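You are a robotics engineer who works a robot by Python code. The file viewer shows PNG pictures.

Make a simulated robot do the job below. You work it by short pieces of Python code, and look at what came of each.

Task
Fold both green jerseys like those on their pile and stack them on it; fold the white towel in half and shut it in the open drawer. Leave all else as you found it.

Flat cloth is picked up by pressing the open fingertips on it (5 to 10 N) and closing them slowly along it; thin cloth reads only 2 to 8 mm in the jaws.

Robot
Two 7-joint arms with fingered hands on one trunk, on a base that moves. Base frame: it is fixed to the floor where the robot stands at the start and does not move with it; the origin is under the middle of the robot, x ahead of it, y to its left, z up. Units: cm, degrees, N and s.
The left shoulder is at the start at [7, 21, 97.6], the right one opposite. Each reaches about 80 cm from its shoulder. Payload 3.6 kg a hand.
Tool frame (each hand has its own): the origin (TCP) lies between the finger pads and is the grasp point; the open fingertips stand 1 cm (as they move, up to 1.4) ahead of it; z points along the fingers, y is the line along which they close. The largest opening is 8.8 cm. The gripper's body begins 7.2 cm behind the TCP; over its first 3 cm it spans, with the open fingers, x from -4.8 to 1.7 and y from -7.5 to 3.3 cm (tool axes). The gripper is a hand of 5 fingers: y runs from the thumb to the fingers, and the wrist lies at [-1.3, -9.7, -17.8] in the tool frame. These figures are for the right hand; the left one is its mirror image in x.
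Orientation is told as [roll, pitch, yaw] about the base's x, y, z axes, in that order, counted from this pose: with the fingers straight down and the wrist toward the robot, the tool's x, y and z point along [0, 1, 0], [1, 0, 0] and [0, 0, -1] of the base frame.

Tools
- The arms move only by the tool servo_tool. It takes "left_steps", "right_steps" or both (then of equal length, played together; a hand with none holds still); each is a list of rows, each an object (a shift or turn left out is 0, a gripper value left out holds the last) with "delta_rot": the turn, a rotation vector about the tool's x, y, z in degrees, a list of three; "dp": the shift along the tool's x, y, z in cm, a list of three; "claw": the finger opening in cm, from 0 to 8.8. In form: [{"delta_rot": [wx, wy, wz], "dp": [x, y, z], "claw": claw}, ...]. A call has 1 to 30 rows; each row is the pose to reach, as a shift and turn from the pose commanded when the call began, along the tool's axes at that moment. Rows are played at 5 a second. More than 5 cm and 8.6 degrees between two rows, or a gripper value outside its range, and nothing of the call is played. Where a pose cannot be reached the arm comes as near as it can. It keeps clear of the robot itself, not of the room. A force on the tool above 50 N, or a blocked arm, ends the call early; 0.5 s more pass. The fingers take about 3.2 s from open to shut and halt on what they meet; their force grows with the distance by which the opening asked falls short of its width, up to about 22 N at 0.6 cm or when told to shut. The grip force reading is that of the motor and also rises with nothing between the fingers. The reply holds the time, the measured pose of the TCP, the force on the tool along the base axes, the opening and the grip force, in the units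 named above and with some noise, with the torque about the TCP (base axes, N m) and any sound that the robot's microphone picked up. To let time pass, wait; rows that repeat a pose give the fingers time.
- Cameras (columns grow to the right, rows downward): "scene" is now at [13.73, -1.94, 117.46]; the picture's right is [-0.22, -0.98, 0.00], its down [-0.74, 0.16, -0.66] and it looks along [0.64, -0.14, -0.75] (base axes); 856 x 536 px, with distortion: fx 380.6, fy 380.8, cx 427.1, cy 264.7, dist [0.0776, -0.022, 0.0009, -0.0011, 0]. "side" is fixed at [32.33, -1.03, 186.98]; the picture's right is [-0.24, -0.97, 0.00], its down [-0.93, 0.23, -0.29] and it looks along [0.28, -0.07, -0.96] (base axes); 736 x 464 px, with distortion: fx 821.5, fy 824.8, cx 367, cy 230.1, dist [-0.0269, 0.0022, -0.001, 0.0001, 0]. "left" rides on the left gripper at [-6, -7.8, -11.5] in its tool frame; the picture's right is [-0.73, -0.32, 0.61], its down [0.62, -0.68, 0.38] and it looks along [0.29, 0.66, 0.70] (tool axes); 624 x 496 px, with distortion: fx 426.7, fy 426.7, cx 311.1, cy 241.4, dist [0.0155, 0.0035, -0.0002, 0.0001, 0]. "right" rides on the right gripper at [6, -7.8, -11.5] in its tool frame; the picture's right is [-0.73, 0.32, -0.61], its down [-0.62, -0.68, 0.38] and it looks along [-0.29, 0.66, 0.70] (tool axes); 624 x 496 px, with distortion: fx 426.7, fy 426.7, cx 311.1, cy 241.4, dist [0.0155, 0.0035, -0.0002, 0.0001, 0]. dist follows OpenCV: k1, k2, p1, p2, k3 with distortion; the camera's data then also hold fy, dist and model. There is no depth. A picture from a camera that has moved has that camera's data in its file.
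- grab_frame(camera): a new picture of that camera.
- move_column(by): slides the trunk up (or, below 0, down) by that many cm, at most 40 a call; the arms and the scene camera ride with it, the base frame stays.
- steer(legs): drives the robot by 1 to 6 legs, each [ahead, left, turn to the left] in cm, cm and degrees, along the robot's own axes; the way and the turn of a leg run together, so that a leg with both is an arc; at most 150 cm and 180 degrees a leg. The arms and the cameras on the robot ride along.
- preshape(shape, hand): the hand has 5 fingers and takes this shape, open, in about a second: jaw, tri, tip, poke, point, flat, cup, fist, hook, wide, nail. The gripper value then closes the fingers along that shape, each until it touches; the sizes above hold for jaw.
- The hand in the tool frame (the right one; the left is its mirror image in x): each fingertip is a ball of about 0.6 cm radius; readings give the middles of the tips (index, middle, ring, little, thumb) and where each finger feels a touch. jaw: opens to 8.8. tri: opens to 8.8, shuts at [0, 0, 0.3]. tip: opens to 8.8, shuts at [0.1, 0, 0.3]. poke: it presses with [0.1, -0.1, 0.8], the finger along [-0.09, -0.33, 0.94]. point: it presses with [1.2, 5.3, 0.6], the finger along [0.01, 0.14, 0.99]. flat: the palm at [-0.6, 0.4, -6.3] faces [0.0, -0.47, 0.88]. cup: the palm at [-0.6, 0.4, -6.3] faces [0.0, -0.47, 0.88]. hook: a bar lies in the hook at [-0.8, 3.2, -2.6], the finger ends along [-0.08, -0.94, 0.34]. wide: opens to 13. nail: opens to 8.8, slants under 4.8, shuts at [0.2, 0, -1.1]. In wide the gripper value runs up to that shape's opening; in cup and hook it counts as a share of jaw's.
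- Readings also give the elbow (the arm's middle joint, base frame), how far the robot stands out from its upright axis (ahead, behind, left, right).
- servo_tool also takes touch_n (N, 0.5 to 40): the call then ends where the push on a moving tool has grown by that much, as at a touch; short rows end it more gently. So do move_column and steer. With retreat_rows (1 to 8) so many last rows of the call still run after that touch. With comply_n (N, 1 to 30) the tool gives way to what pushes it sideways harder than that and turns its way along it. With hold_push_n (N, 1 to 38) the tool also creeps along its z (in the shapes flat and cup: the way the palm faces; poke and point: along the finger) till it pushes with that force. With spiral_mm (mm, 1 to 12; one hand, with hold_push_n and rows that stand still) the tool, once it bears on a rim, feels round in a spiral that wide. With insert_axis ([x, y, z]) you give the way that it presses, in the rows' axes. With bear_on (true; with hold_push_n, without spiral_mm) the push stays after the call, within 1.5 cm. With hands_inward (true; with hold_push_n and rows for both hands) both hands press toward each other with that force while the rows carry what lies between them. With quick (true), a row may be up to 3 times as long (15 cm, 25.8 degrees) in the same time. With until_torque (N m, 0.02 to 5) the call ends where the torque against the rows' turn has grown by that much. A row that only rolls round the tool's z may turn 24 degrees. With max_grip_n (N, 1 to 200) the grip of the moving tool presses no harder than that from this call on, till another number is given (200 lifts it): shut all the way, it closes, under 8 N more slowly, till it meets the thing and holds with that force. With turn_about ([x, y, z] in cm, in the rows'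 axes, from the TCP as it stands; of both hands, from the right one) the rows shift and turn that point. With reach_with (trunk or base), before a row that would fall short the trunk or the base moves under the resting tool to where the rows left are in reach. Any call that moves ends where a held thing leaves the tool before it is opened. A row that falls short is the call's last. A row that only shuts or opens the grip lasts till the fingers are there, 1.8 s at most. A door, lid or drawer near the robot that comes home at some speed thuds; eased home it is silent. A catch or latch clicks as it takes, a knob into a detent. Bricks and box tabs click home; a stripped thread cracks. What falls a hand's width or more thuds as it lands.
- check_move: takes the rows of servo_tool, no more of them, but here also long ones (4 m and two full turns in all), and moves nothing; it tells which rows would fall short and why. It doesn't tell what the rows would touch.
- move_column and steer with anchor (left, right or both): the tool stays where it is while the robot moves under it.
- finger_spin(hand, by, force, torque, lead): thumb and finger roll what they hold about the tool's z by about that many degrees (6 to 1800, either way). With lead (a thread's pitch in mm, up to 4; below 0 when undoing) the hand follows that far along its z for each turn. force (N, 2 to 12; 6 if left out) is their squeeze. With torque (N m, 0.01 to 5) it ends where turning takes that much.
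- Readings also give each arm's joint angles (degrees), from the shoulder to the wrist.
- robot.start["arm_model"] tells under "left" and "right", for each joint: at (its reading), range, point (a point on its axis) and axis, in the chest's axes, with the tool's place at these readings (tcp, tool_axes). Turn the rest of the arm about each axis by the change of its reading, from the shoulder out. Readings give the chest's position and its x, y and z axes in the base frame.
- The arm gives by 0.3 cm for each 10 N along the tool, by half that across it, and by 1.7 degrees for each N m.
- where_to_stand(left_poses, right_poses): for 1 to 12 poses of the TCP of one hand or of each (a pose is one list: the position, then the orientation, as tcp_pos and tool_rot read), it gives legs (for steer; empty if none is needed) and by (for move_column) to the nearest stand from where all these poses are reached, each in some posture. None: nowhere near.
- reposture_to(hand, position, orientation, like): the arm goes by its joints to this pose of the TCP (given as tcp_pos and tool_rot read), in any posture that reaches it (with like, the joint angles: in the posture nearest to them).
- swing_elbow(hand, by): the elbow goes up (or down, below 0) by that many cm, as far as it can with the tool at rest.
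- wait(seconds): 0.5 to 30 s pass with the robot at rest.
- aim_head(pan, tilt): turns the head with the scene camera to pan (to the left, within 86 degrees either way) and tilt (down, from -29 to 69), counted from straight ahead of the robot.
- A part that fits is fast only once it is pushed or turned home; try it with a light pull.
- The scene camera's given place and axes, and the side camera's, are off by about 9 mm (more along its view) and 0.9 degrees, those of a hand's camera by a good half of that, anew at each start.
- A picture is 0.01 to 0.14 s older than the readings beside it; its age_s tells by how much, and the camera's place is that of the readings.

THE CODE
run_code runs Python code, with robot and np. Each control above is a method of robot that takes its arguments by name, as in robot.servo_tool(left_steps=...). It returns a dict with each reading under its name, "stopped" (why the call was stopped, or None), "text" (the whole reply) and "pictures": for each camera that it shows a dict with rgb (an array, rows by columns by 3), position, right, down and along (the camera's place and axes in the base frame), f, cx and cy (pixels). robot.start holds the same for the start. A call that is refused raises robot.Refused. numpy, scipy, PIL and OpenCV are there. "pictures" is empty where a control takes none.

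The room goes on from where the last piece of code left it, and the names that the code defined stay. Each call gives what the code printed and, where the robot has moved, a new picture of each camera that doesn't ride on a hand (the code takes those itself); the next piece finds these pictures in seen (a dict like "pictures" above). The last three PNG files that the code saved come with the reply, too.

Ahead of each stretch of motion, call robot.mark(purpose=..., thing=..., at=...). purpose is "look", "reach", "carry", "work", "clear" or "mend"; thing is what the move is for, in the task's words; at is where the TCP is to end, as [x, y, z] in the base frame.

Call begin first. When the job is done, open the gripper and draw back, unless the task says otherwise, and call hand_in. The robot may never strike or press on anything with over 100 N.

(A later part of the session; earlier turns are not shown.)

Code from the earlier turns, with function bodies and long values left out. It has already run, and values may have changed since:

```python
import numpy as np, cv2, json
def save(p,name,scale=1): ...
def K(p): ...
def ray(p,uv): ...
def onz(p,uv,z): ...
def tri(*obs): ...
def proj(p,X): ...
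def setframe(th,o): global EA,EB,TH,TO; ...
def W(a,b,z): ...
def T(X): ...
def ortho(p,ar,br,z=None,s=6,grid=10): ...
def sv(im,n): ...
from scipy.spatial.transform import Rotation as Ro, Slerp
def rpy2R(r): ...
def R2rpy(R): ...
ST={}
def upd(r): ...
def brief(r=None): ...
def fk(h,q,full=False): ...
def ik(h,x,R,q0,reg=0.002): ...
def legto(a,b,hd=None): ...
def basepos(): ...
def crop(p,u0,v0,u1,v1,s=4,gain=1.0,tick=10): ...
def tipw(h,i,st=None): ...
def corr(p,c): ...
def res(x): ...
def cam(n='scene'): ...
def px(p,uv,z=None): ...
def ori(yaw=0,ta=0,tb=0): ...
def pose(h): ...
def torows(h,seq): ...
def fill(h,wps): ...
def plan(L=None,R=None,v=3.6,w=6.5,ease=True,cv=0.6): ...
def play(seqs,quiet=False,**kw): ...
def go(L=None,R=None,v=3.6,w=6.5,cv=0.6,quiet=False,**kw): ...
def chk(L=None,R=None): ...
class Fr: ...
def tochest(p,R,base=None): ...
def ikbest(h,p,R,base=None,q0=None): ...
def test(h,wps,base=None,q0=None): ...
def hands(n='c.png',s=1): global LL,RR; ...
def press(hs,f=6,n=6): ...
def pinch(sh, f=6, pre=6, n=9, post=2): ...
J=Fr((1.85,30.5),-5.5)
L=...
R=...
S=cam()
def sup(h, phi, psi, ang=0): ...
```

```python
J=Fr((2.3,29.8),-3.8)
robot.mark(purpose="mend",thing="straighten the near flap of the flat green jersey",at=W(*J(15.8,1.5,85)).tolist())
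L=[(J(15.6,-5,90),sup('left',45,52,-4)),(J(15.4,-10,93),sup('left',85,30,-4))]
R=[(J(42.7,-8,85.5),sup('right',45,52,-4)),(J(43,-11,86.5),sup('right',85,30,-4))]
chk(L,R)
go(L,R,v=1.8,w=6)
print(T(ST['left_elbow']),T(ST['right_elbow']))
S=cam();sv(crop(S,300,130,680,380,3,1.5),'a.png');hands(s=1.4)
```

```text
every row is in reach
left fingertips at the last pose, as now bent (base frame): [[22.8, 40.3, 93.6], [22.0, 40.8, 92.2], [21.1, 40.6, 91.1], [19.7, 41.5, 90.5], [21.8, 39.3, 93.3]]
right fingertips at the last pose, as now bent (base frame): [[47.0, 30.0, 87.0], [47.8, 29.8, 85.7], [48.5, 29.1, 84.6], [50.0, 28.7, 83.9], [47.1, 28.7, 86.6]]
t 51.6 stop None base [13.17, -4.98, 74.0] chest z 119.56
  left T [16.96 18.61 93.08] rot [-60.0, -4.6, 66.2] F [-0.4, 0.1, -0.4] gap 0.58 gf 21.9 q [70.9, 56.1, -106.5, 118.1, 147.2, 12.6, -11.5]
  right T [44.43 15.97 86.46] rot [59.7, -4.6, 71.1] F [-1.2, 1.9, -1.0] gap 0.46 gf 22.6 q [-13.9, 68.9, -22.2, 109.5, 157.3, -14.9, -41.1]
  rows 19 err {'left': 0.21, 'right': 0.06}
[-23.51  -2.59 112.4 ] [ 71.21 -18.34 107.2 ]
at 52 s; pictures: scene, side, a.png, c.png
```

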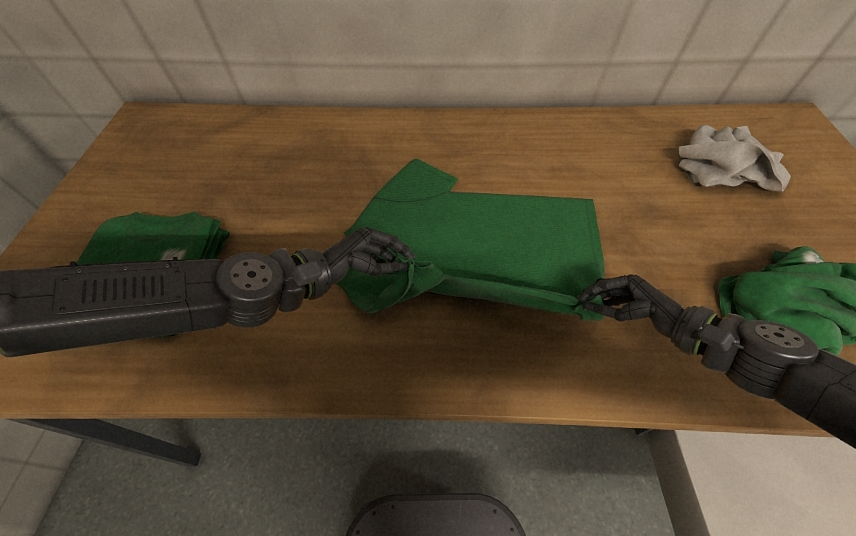

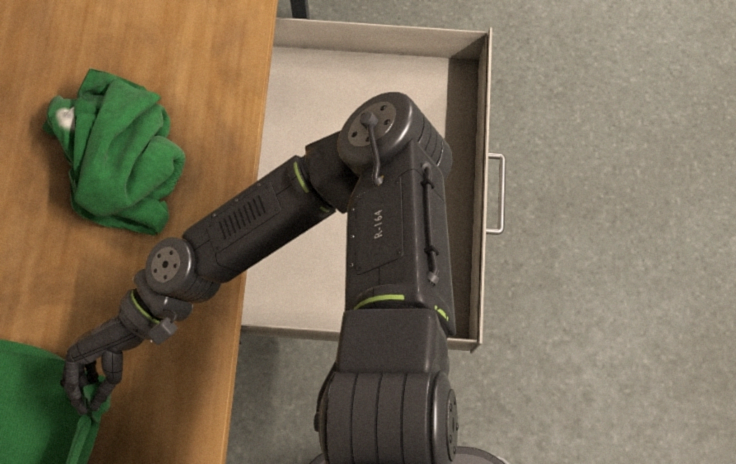

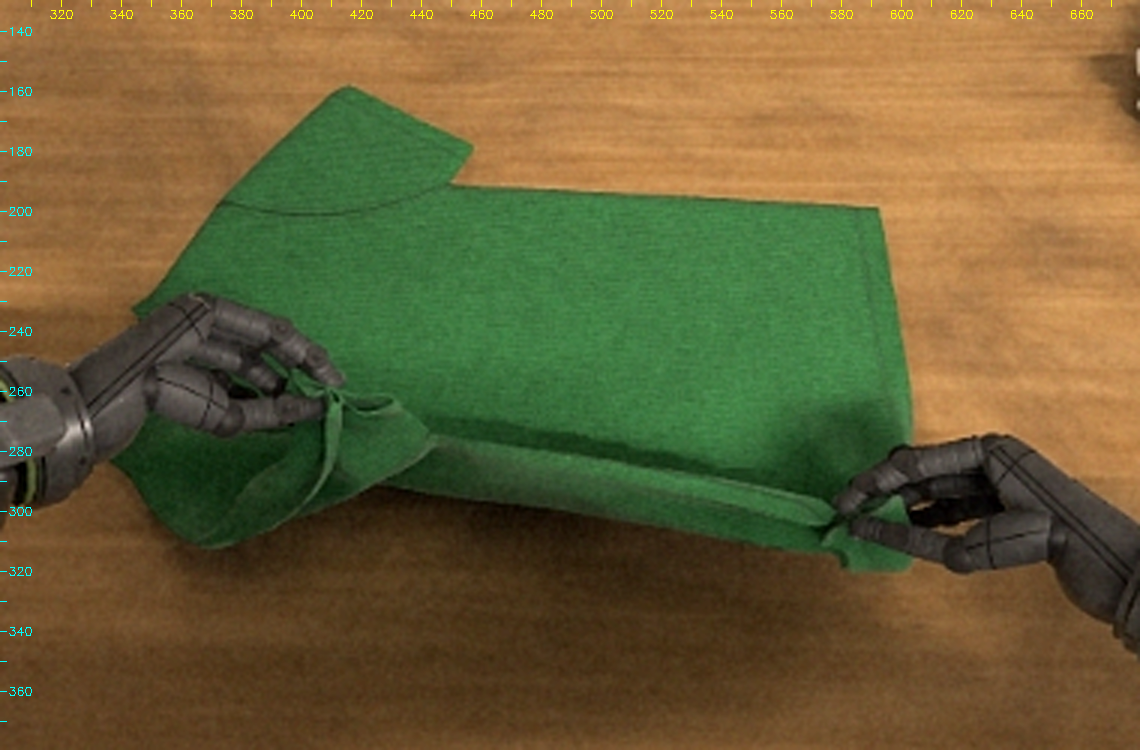

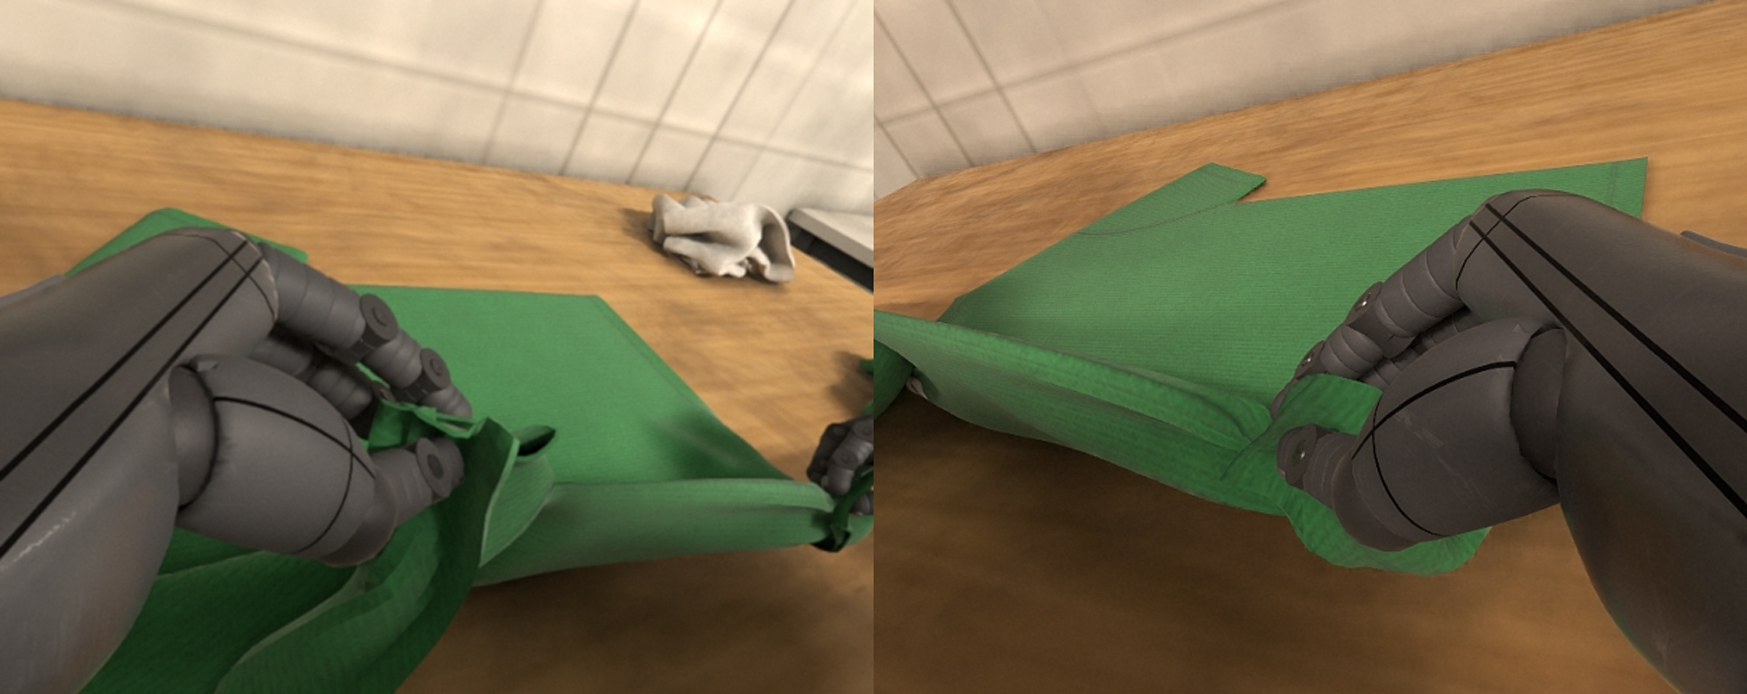

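```python
L=[(J(15.5,-4,90.5),sup('left',110,27,-4)),(J(15.6,1.5,85.3),sup('left',135,25,-4))]
R=[(J(43,-7.5,86),sup('right',110,27,-4)),(J(43,-4.5,84.8),sup('right',135,25,-4))]
chk(L,R)
```

```text
every row is in reach
left fingertips at the last pose, as now bent (base frame): [[27.0, 51.6, 85.0], [26.0, 50.7, 83.8], [25.1, 49.5, 83.4], [23.4, 49.2, 83.0], [26.3, 50.4, 85.4]]
right fingertips at the last pose, as now bent (base frame): [[50.0, 35.8, 84.2], [49.9, 34.9, 83.4], [49.9, 33.4, 83.0], [50.8, 32.1, 82.5], [49.7, 34.6, 84.7]]
at 52 s; pictures: scene, side
```

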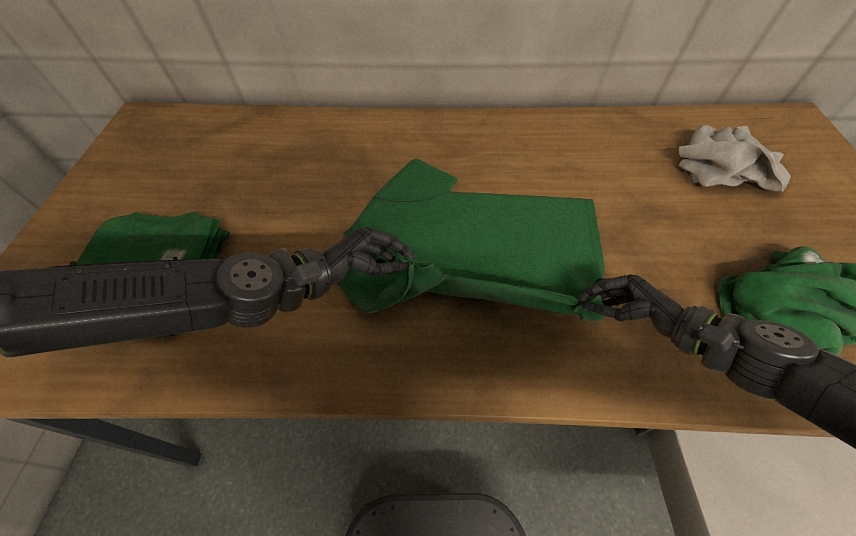

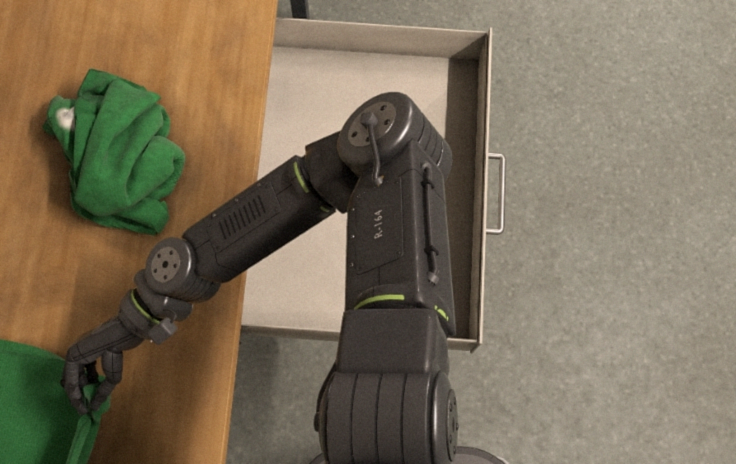

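```python
robot.mark(purpose="work",thing="fold the near side of the flat green jersey",at=W(*J(15.6,1.5,85.3)).tolist())
go(L,R,v=1.8,w=5)
print(T(ST['left_elbow']),T(ST['right_elbow']))
def gain(im,g=1.5): return np.clip(im.astype(float)*g,0,255).astype(np.uint8)
def jo(S,J,n='a.png',z=80.8,ar=(-10,70),br=(0,65),s=14,lines=(-10,0,10)):
    im=gain(ortho(S,ar,br,z=z,s=s,grid=5))
    for t in lines:
        p=[J(x,t,0)[:2] for x in(-3,53)];p=[(int((q[0]-ar[0])*s),int((br[1]-q[1])*s)) for q in p]
        cv2.line(im,p[0],p[1],(255,0,0),1)
    sv(im,n)
S=cam();jo(S,J);hands(s=1.4)
```

```text
t 54.9 stop None base [13.17, -4.98, 74.0] chest z 119.49
  left T [17.99 30.23 85.27] rot [-56.2, 40.1, 91.5] F [-1.1, 0.3, 0.3] gap 0.53 gf 21.7 q [92.7, 24.9, -137.0, 84.2, 158.5, -2.8, 50.4]
  right T [44.95 22.48 84.77] rot [56.8, 40.2, 45.8] F [-1.5, 1.1, -0.8] gap 0.41 gf 21.8 q [87.5, 68.3, -129.4, 102.9, 116.5, -8.0, 68.4]
  rows 13 err {'left': 0.05, 'right': 0.06}
[-11.03   8.37 118.7 ] [ 70.17  -4.72 117.1 ]
at 55 s; pictures: scene, side, a.png, c.png
```

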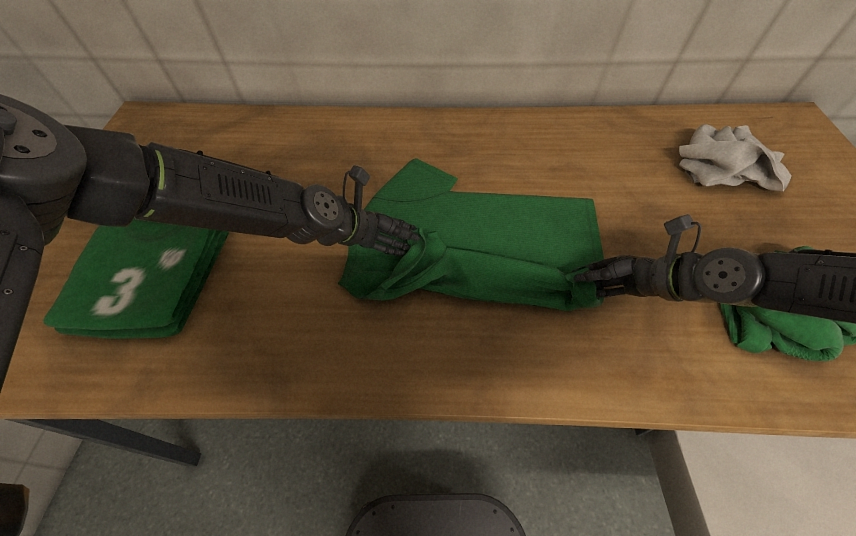

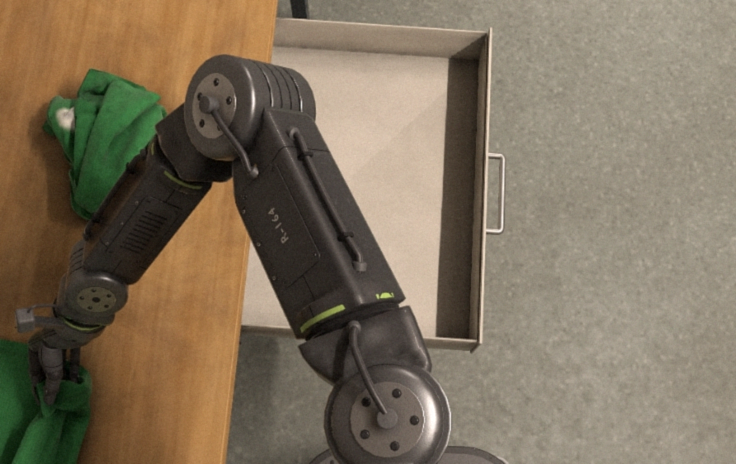

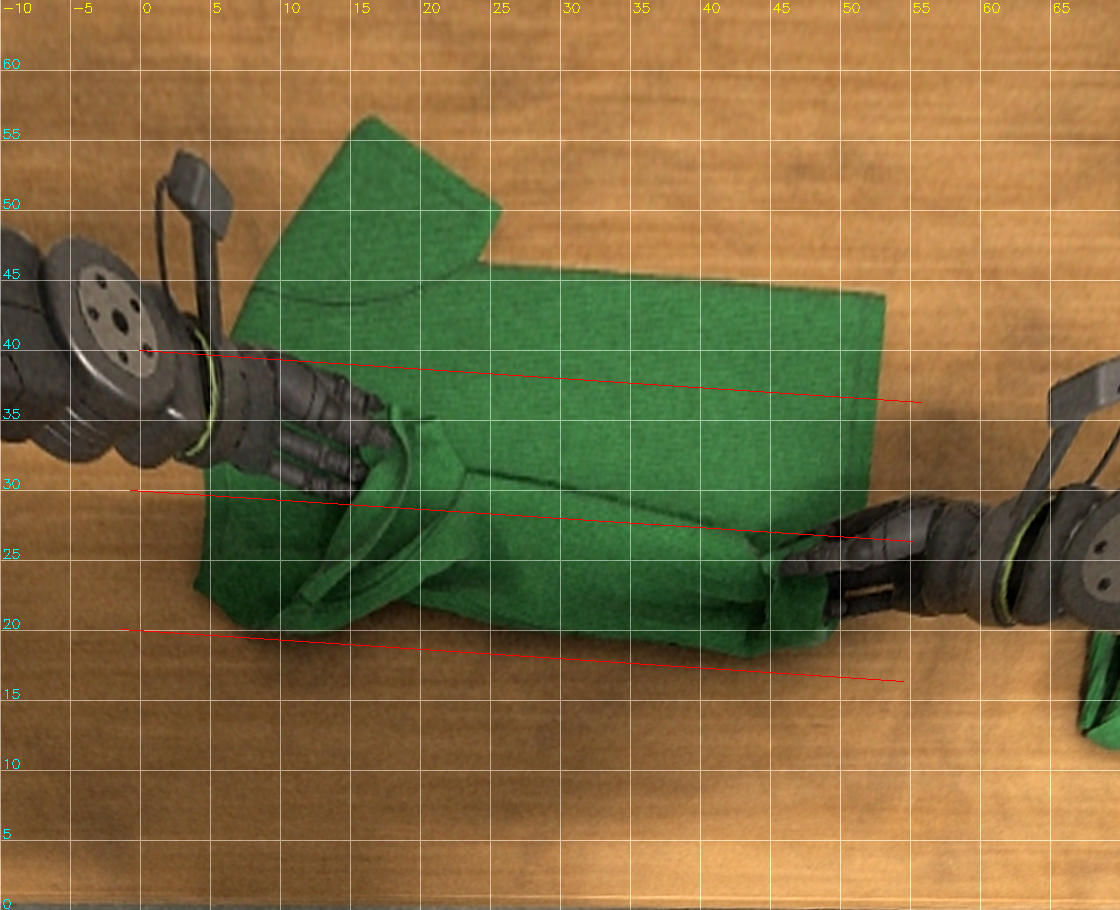

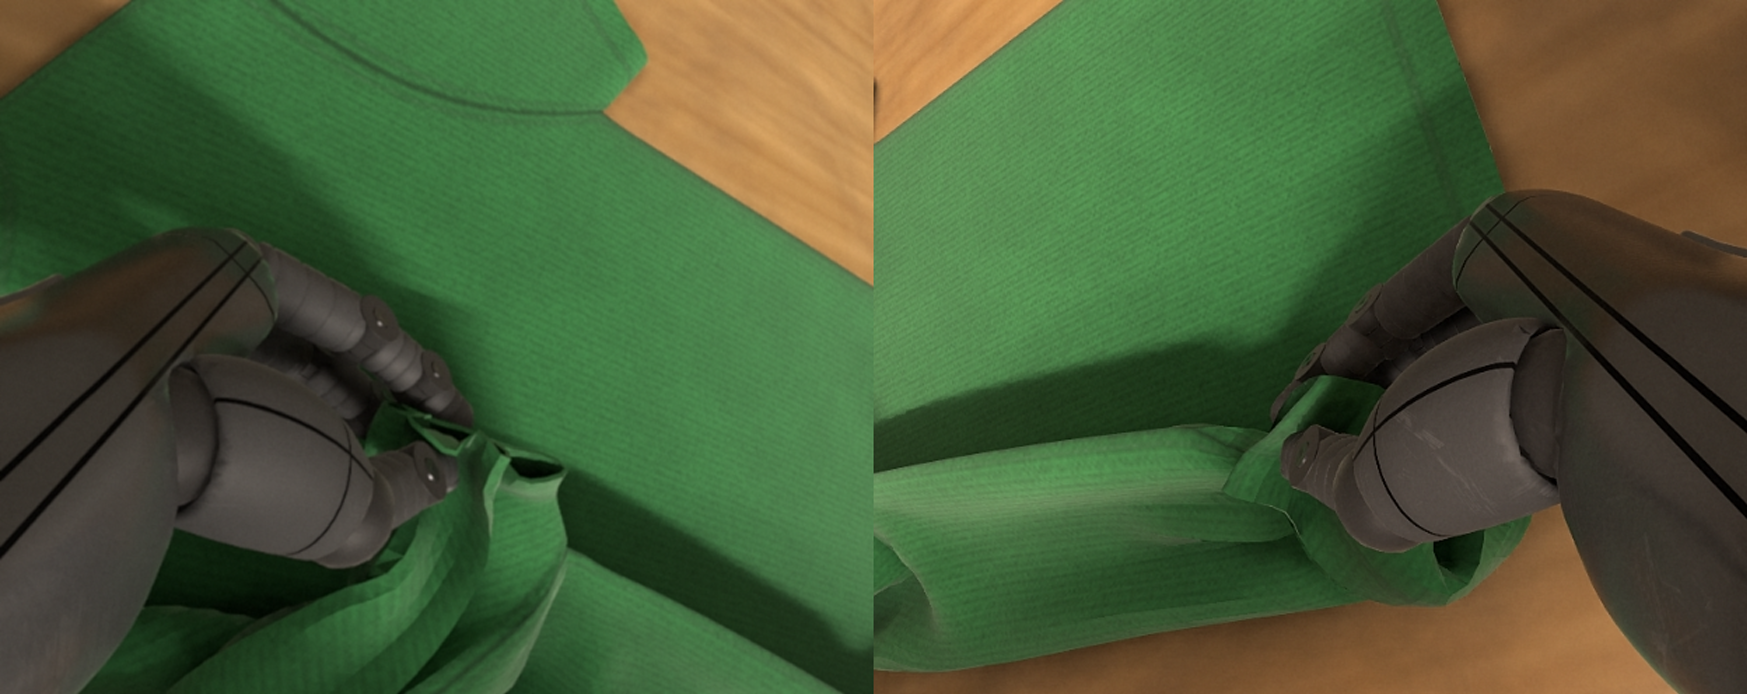

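```python
robot.mark(purpose="clear",thing="near flap of the flat green jersey",at=W(*J(2,2,95)).tolist())
Rl=sup('left',135,25,-4);Rr=sup('right',135,25,-4)
def tdir(R,v): w=R@np.array(v,float);return np.array([w@EA,w@EB,w[2]])
pl=J(14.3,0,84.6);pr=J(43,-5.3,84.4)
go(L=[(pl,Rl)],R=[(pr,Rr)],v=1,quiet=True)
pl2=pl+tdir(Rl,[0,-1.3,0]);pr2=pr+tdir(Rr,[0,-1.3,0])
go(L=[(pl2,Rl,3.2)],R=[(pr2,Rr,3.2)],v=1,cv=.6,quiet=True)
hands('b.png',s=1.0)
go(L=[(pl2+J(-5,1.5,1)-J(0,0,0),Rl),(pl2+J(-11,3,9)-J(0,0,0),sup('left',110,30,-4))],R=[(pr2+J(6,1.5,.7)-J(0,0,0),Rr),(pr2+J(12,3,9)-J(0,0,0),sup('right',110,30,-4))],v=2)
S=cam();jo(S,J);hands(s=1.4)
```

```text
t 62.1 stop None base [13.17, -4.98, 74.0] chest z 119.37
  left T [ 6.09 31.63 94.54] rot [-58.0, 17.2, 78.9] F [-1.4, 0.5, 0.3] gap 3.24 gf 0.1 q [86.8, 53.1, -110.9, 90.8, 127.6, -16.5, 38.6]
  right T [56.46 22.94 94.24] rot [58.3, 16.9, 58.2] F [-0.5, 1.0, -1.3] gap 3.14 gf 0.0 q [74.3, 87.4, -100.0, 98.2, 146.7, -26.3, 9.1]
  rows 11 err {'left': 0.11, 'right': 0.11}
at 62 s; pictures: scene, side, b.png, a.png, c.png
```

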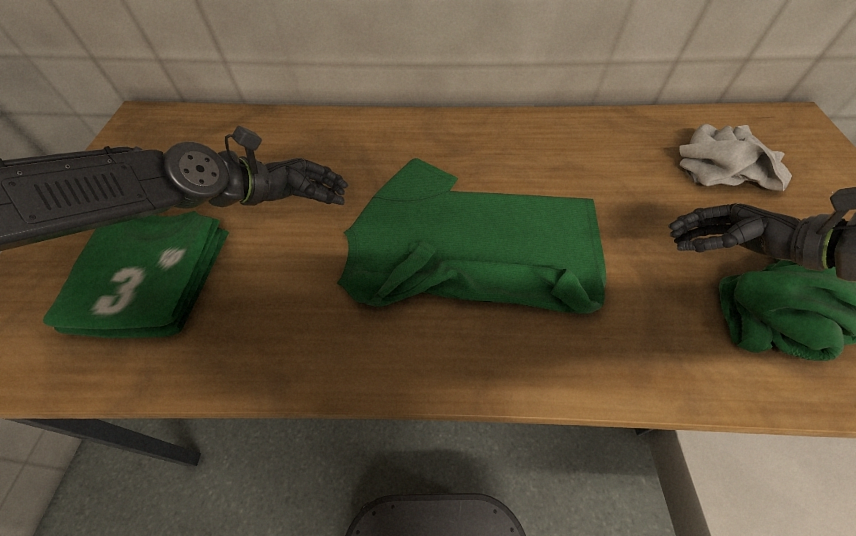

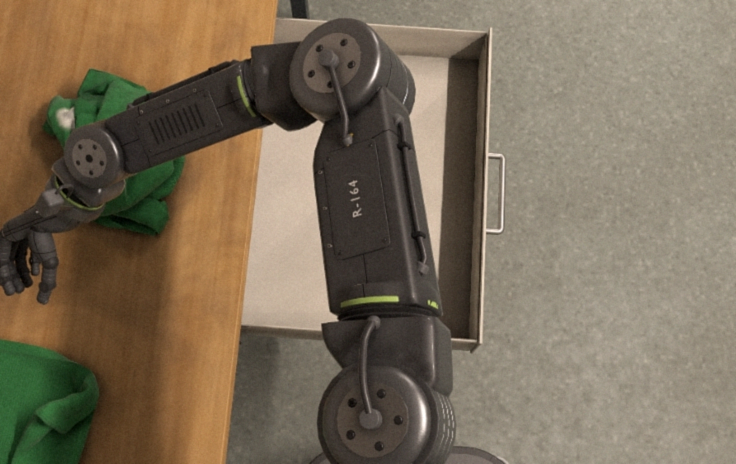

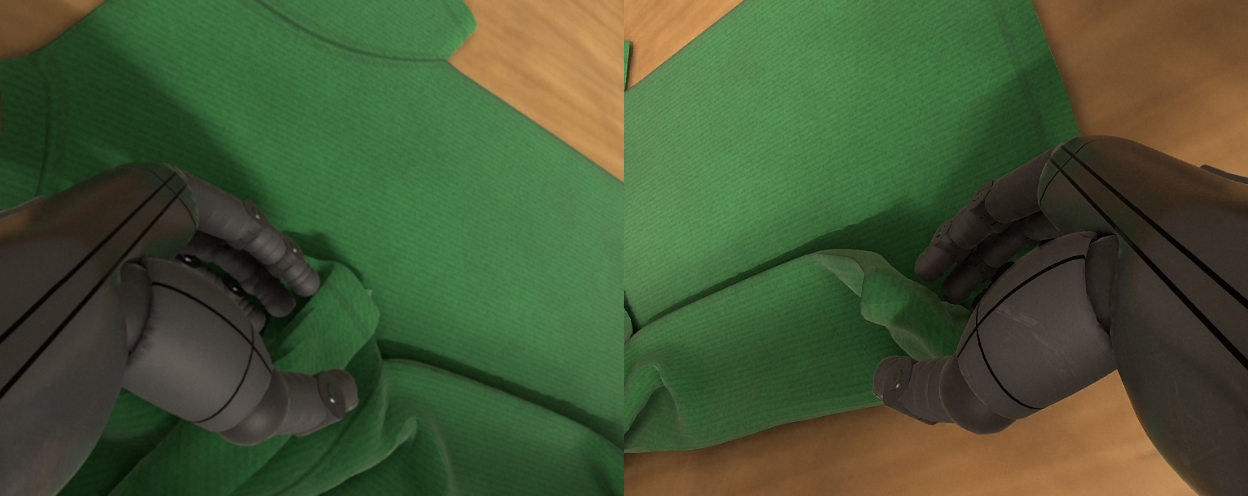

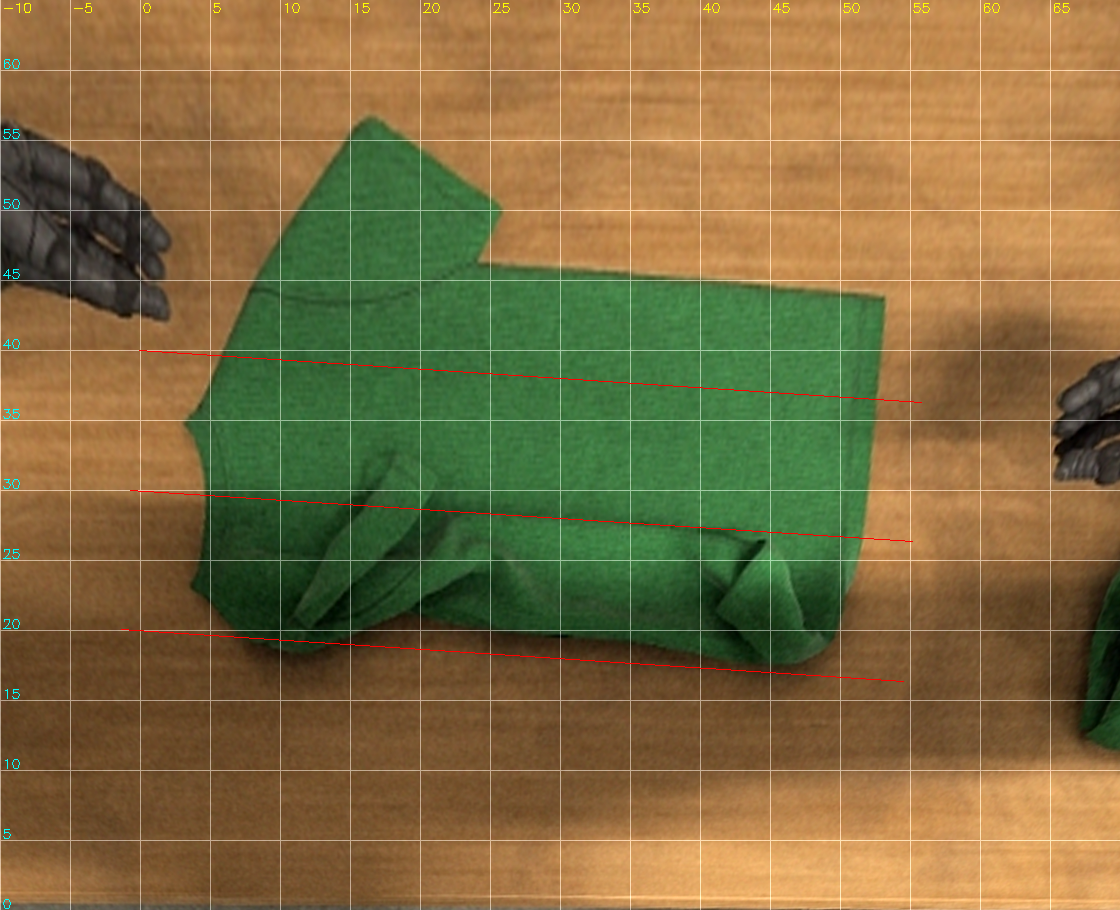

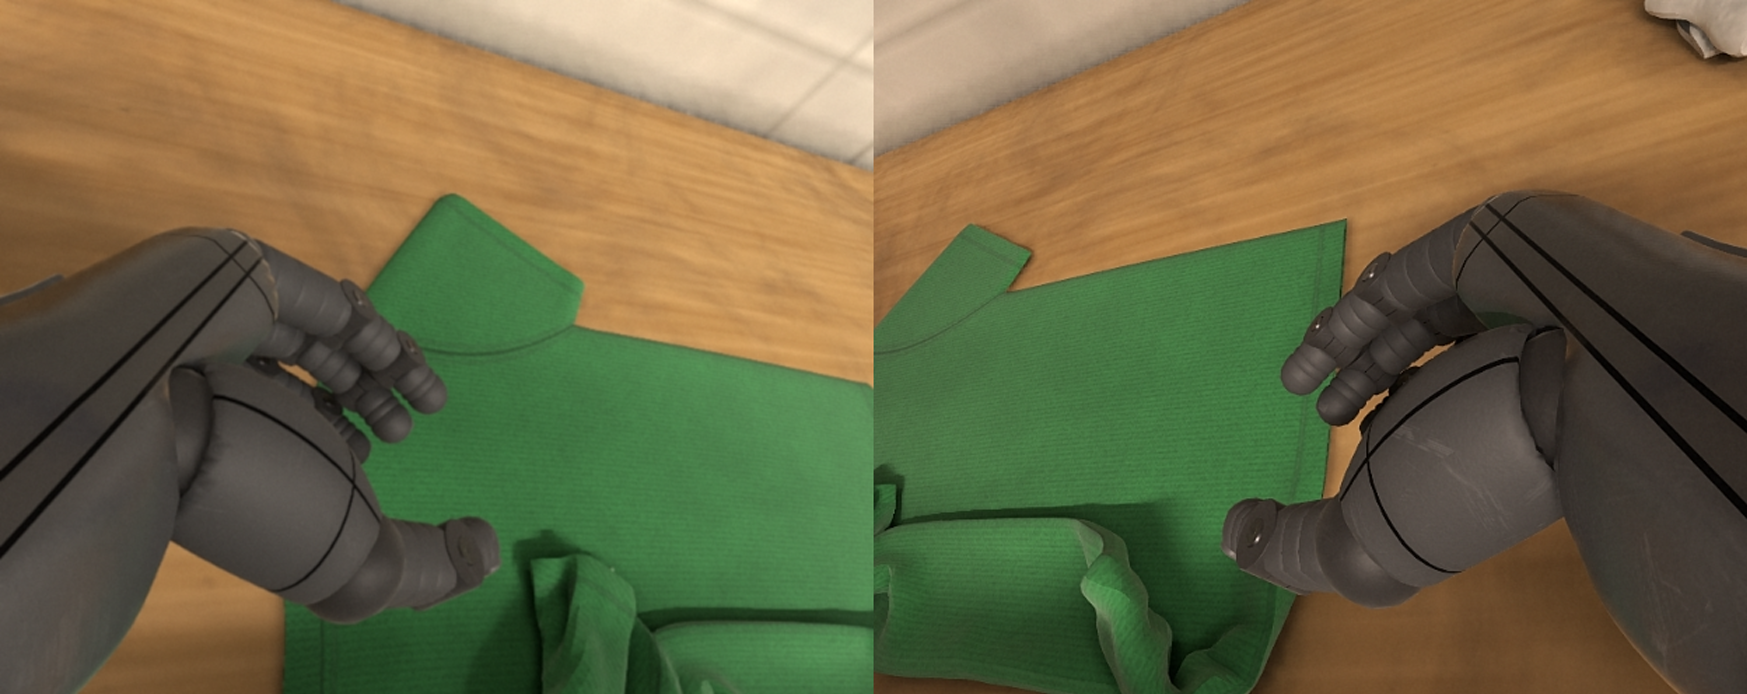

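```python
def avg(n='scene',k=4):
    P=[cam(n) for i in range(k)];p=dict(P[-1]);p['rgb']=np.mean([q['rgb'].astype(float) for q in P],0).round().astype(np.uint8);return p
S=avg();sv(crop(S,330,210,620,330,5,2.0),'a.png')
D=avg('side');sv(crop(D,0,330,130,464,6,1.6),'b.png')
print(robot.grab_frame(camera='scene').get('t'))
```

```text
None
at 62 s; pictures: a.png, b.png
```

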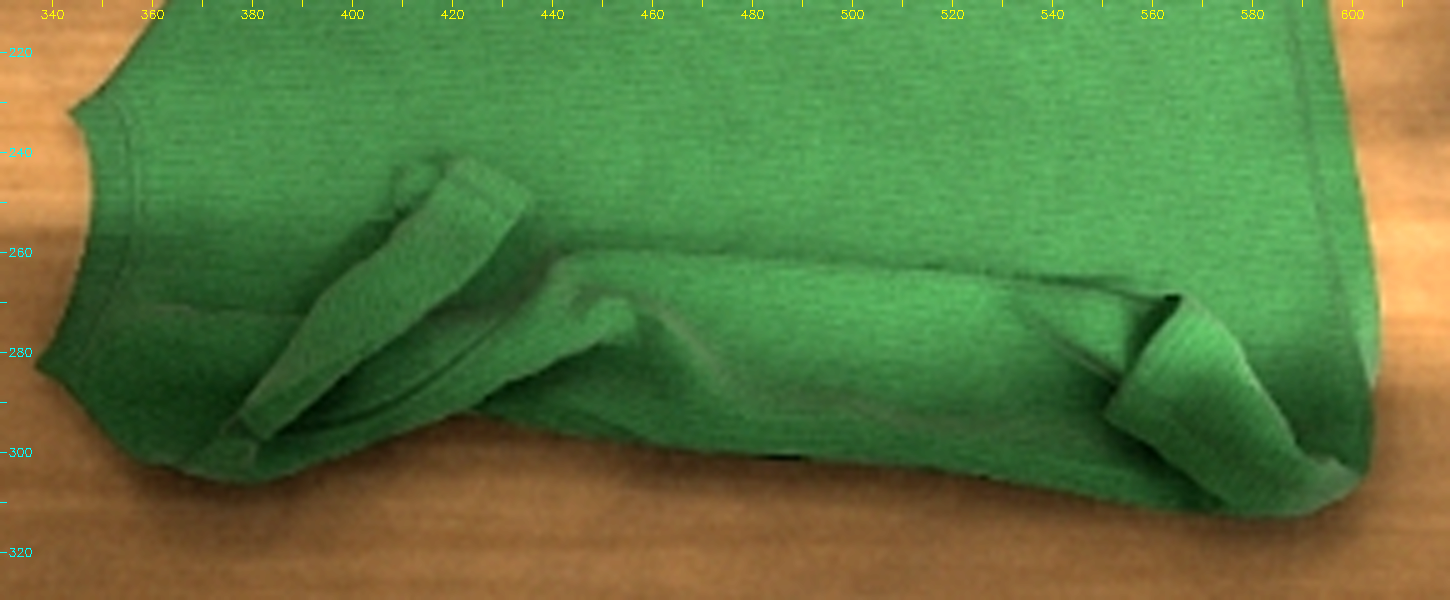

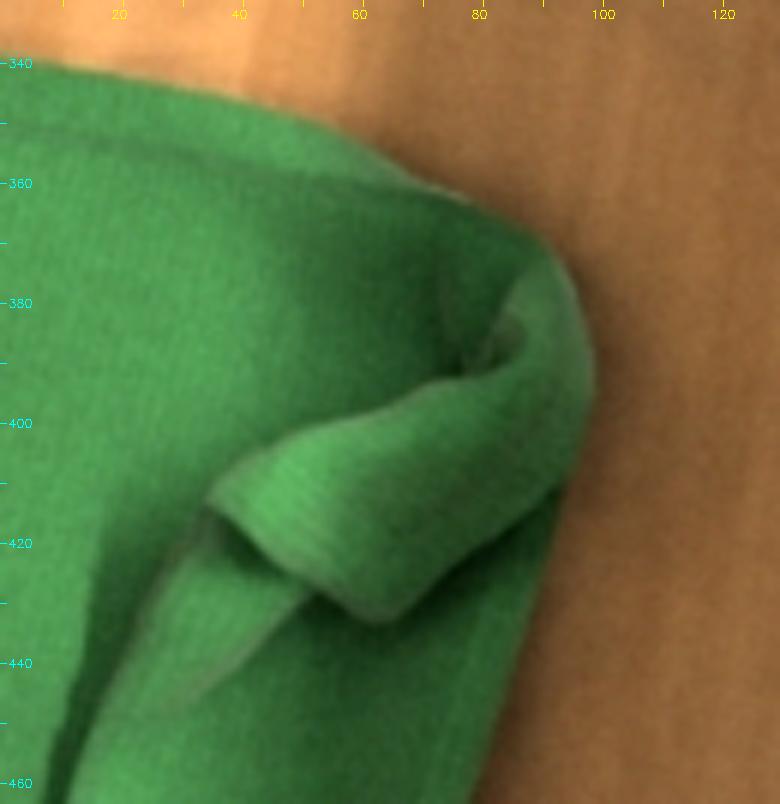

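```python
for u1,u2 in(((550.5,292),(63,433)),((565,268.5),(35,411)),((590,301),(78,393))):
    X,e=tri((S,u1),(D,u2));print(T(X),e)
robot.mark(purpose="mend",thing="smooth the pleats in the near flap of the first jersey",at=W(21,25,90).tolist())
L=[((14,28,94),sup('left',55,55,5)),((21,25,91),ori(-70),0.6)];R=[((48,22,93),sup('right',55,55,-5)),((39,22,91),ori(80),0.6)]
chk(L,R)
go(L,R,v=2.5)
hands(s=1.4)
```

```text
[41.07 21.06 81.33] [0.16, 0.16]
[43.34 24.01 84.09] [0.24, 0.24]
[46.21 18.8  83.26] [0.34, 0.34]
every row is in reach
left fingertips at the last pose, as now bent (base frame): [[29.8, 44.0, 90.7], [29.8, 45.4, 90.7], [29.7, 46.8, 91.0], [29.9, 48.2, 92.0], [25.3, 44.3, 90.8]]
right fingertips at the last pose, as now bent (base frame): [[41.7, 36.8, 90.7], [42.3, 38.0, 90.7], [43.0, 39.3, 91.0], [43.4, 40.4, 92.0], [45.8, 35.2, 90.8]]
t 66.9 stop None base [13.17, -4.98, 74.0] chest z 119.53
  left T [21.09 24.98 91.03] rot [-0.2, -0.2, 2.5] F [0.0, 0.4, 0.2] gap 0.7 gf 0.0 q [98.1, 24.9, -120.7, 93.8, 105.2, -25.6, -13.0]
  right T [39.1  21.98 91.06] rot [0.3, 0.0, 152.5] F [-0.6, 0.0, 0.2] gap 0.7 gf 0.0 q [79.8, 59.2, -95.8, 102.6, 108.3, -48.1, -46.6]
  rows 21 err {'left': 0.1, 'right': 0.12}
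at 67 s; pictures: scene, side, c.png
```

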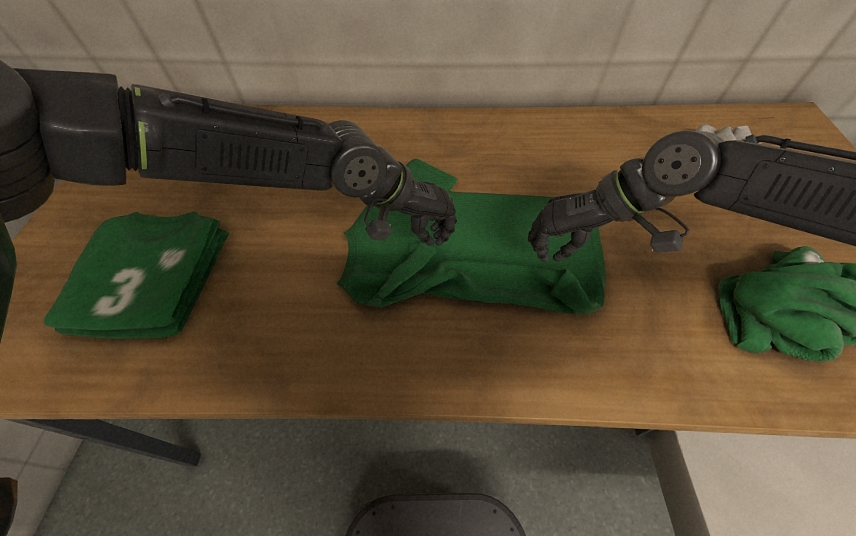

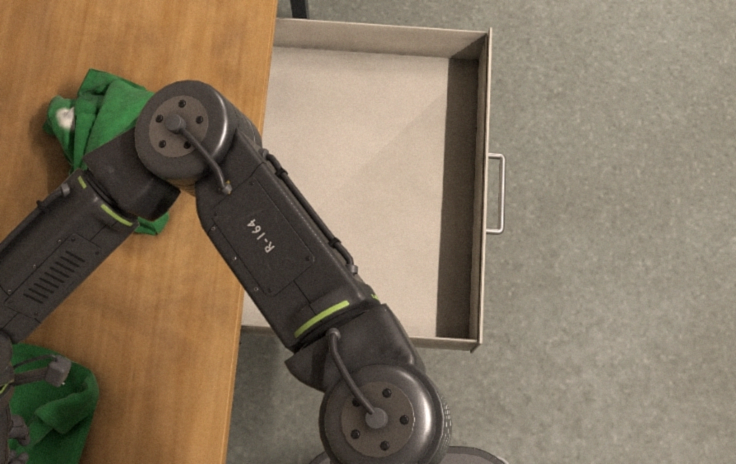

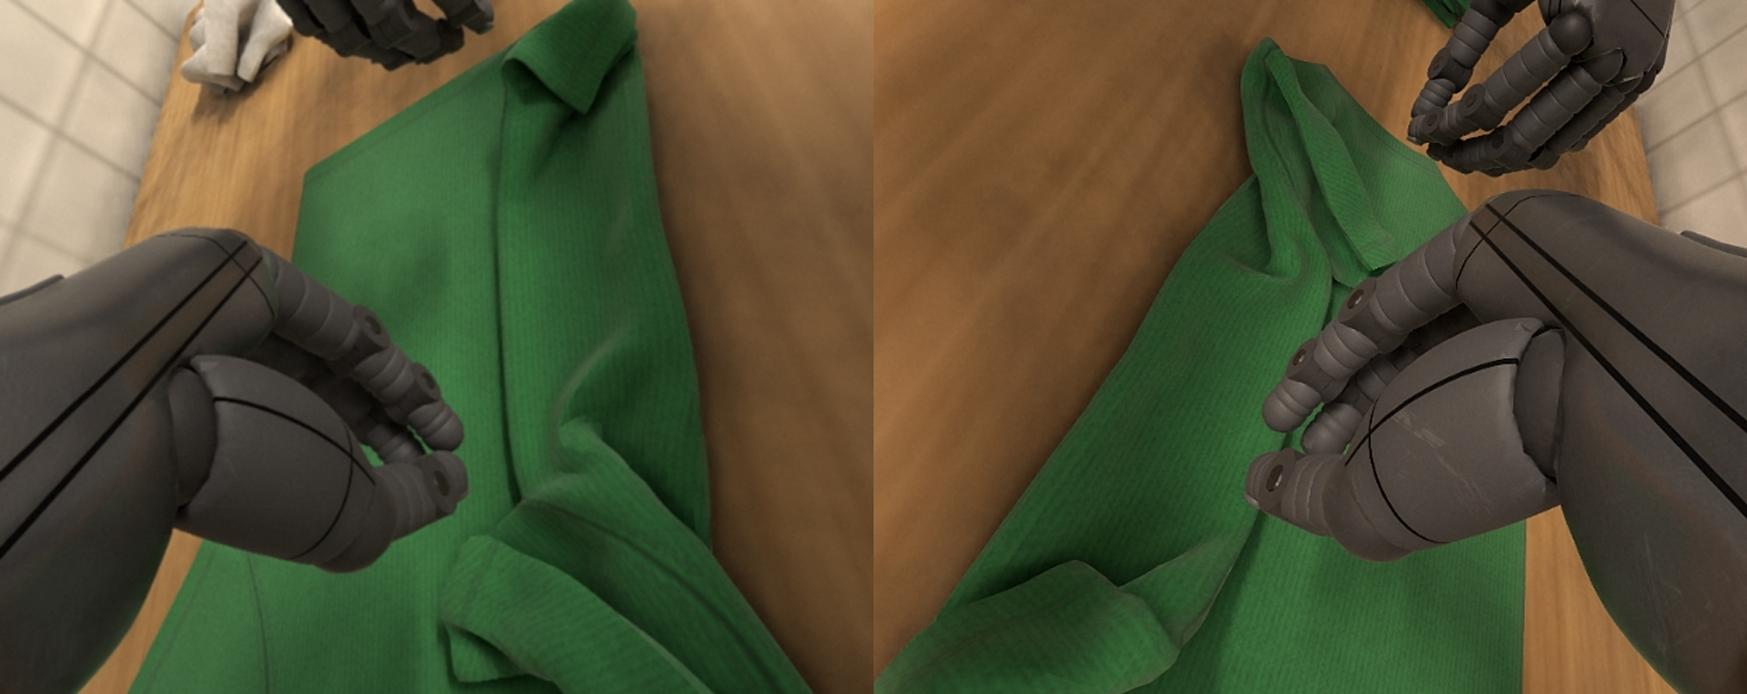

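```python
L=[((21,25.3,83),ori(-70)),((19.5,26,82.2),),((10,30.5,82.2),),((7,32,88),)];R=[((38,21.3,83),ori(80)),((39.5,21.3,82.2),),((50,22.8,82.2),),((54,23.5,88),)]
chk(L,R)
go(L,R,v=1.6,touch_n=None) if False else go(L,R,v=1.6)
S=avg();sv(crop(S,330,210,620,330,5,2.0),'a.png');hands(s=1.4)
```

```text
every row is in reach
left fingertips at the last pose, as now bent (base frame): [[17.1, 54.9, 87.7], [17.2, 56.3, 87.6], [17.1, 57.7, 88.0], [17.2, 59.0, 89.0], [15.8, 55.4, 87.9]]
right fingertips at the last pose, as now bent (base frame): [[57.5, 33.2, 87.6], [58.2, 34.4, 87.6], [58.8, 35.7, 87.9], [59.1, 37.0, 88.9], [59.3, 32.8, 87.7]]
t 71.4 stop None base [13.17, -4.98, 74.0] chest z 119.56
  left T [ 7.02 32.02 88.05] rot [0.2, 0.2, 2.5] F [0.3, 0.0, -0.1] gap 0.67 gf 0.2 q [83.4, 36.9, -105.0, 73.2, 120.3, -42.5, -52.1]
  right T [53.9  23.54 87.91] rot [0.0, -0.2, 152.6] F [-0.5, 0.1, -0.3] gap 0.67 gf 0.0 q [71.0, 67.4, -89.3, 83.6, 122.7, -58.9, -77.9]
  rows 20 err {'left': 0.06, 'right': 0.14}
at 71 s; pictures: scene, side, a.png, c.png
```

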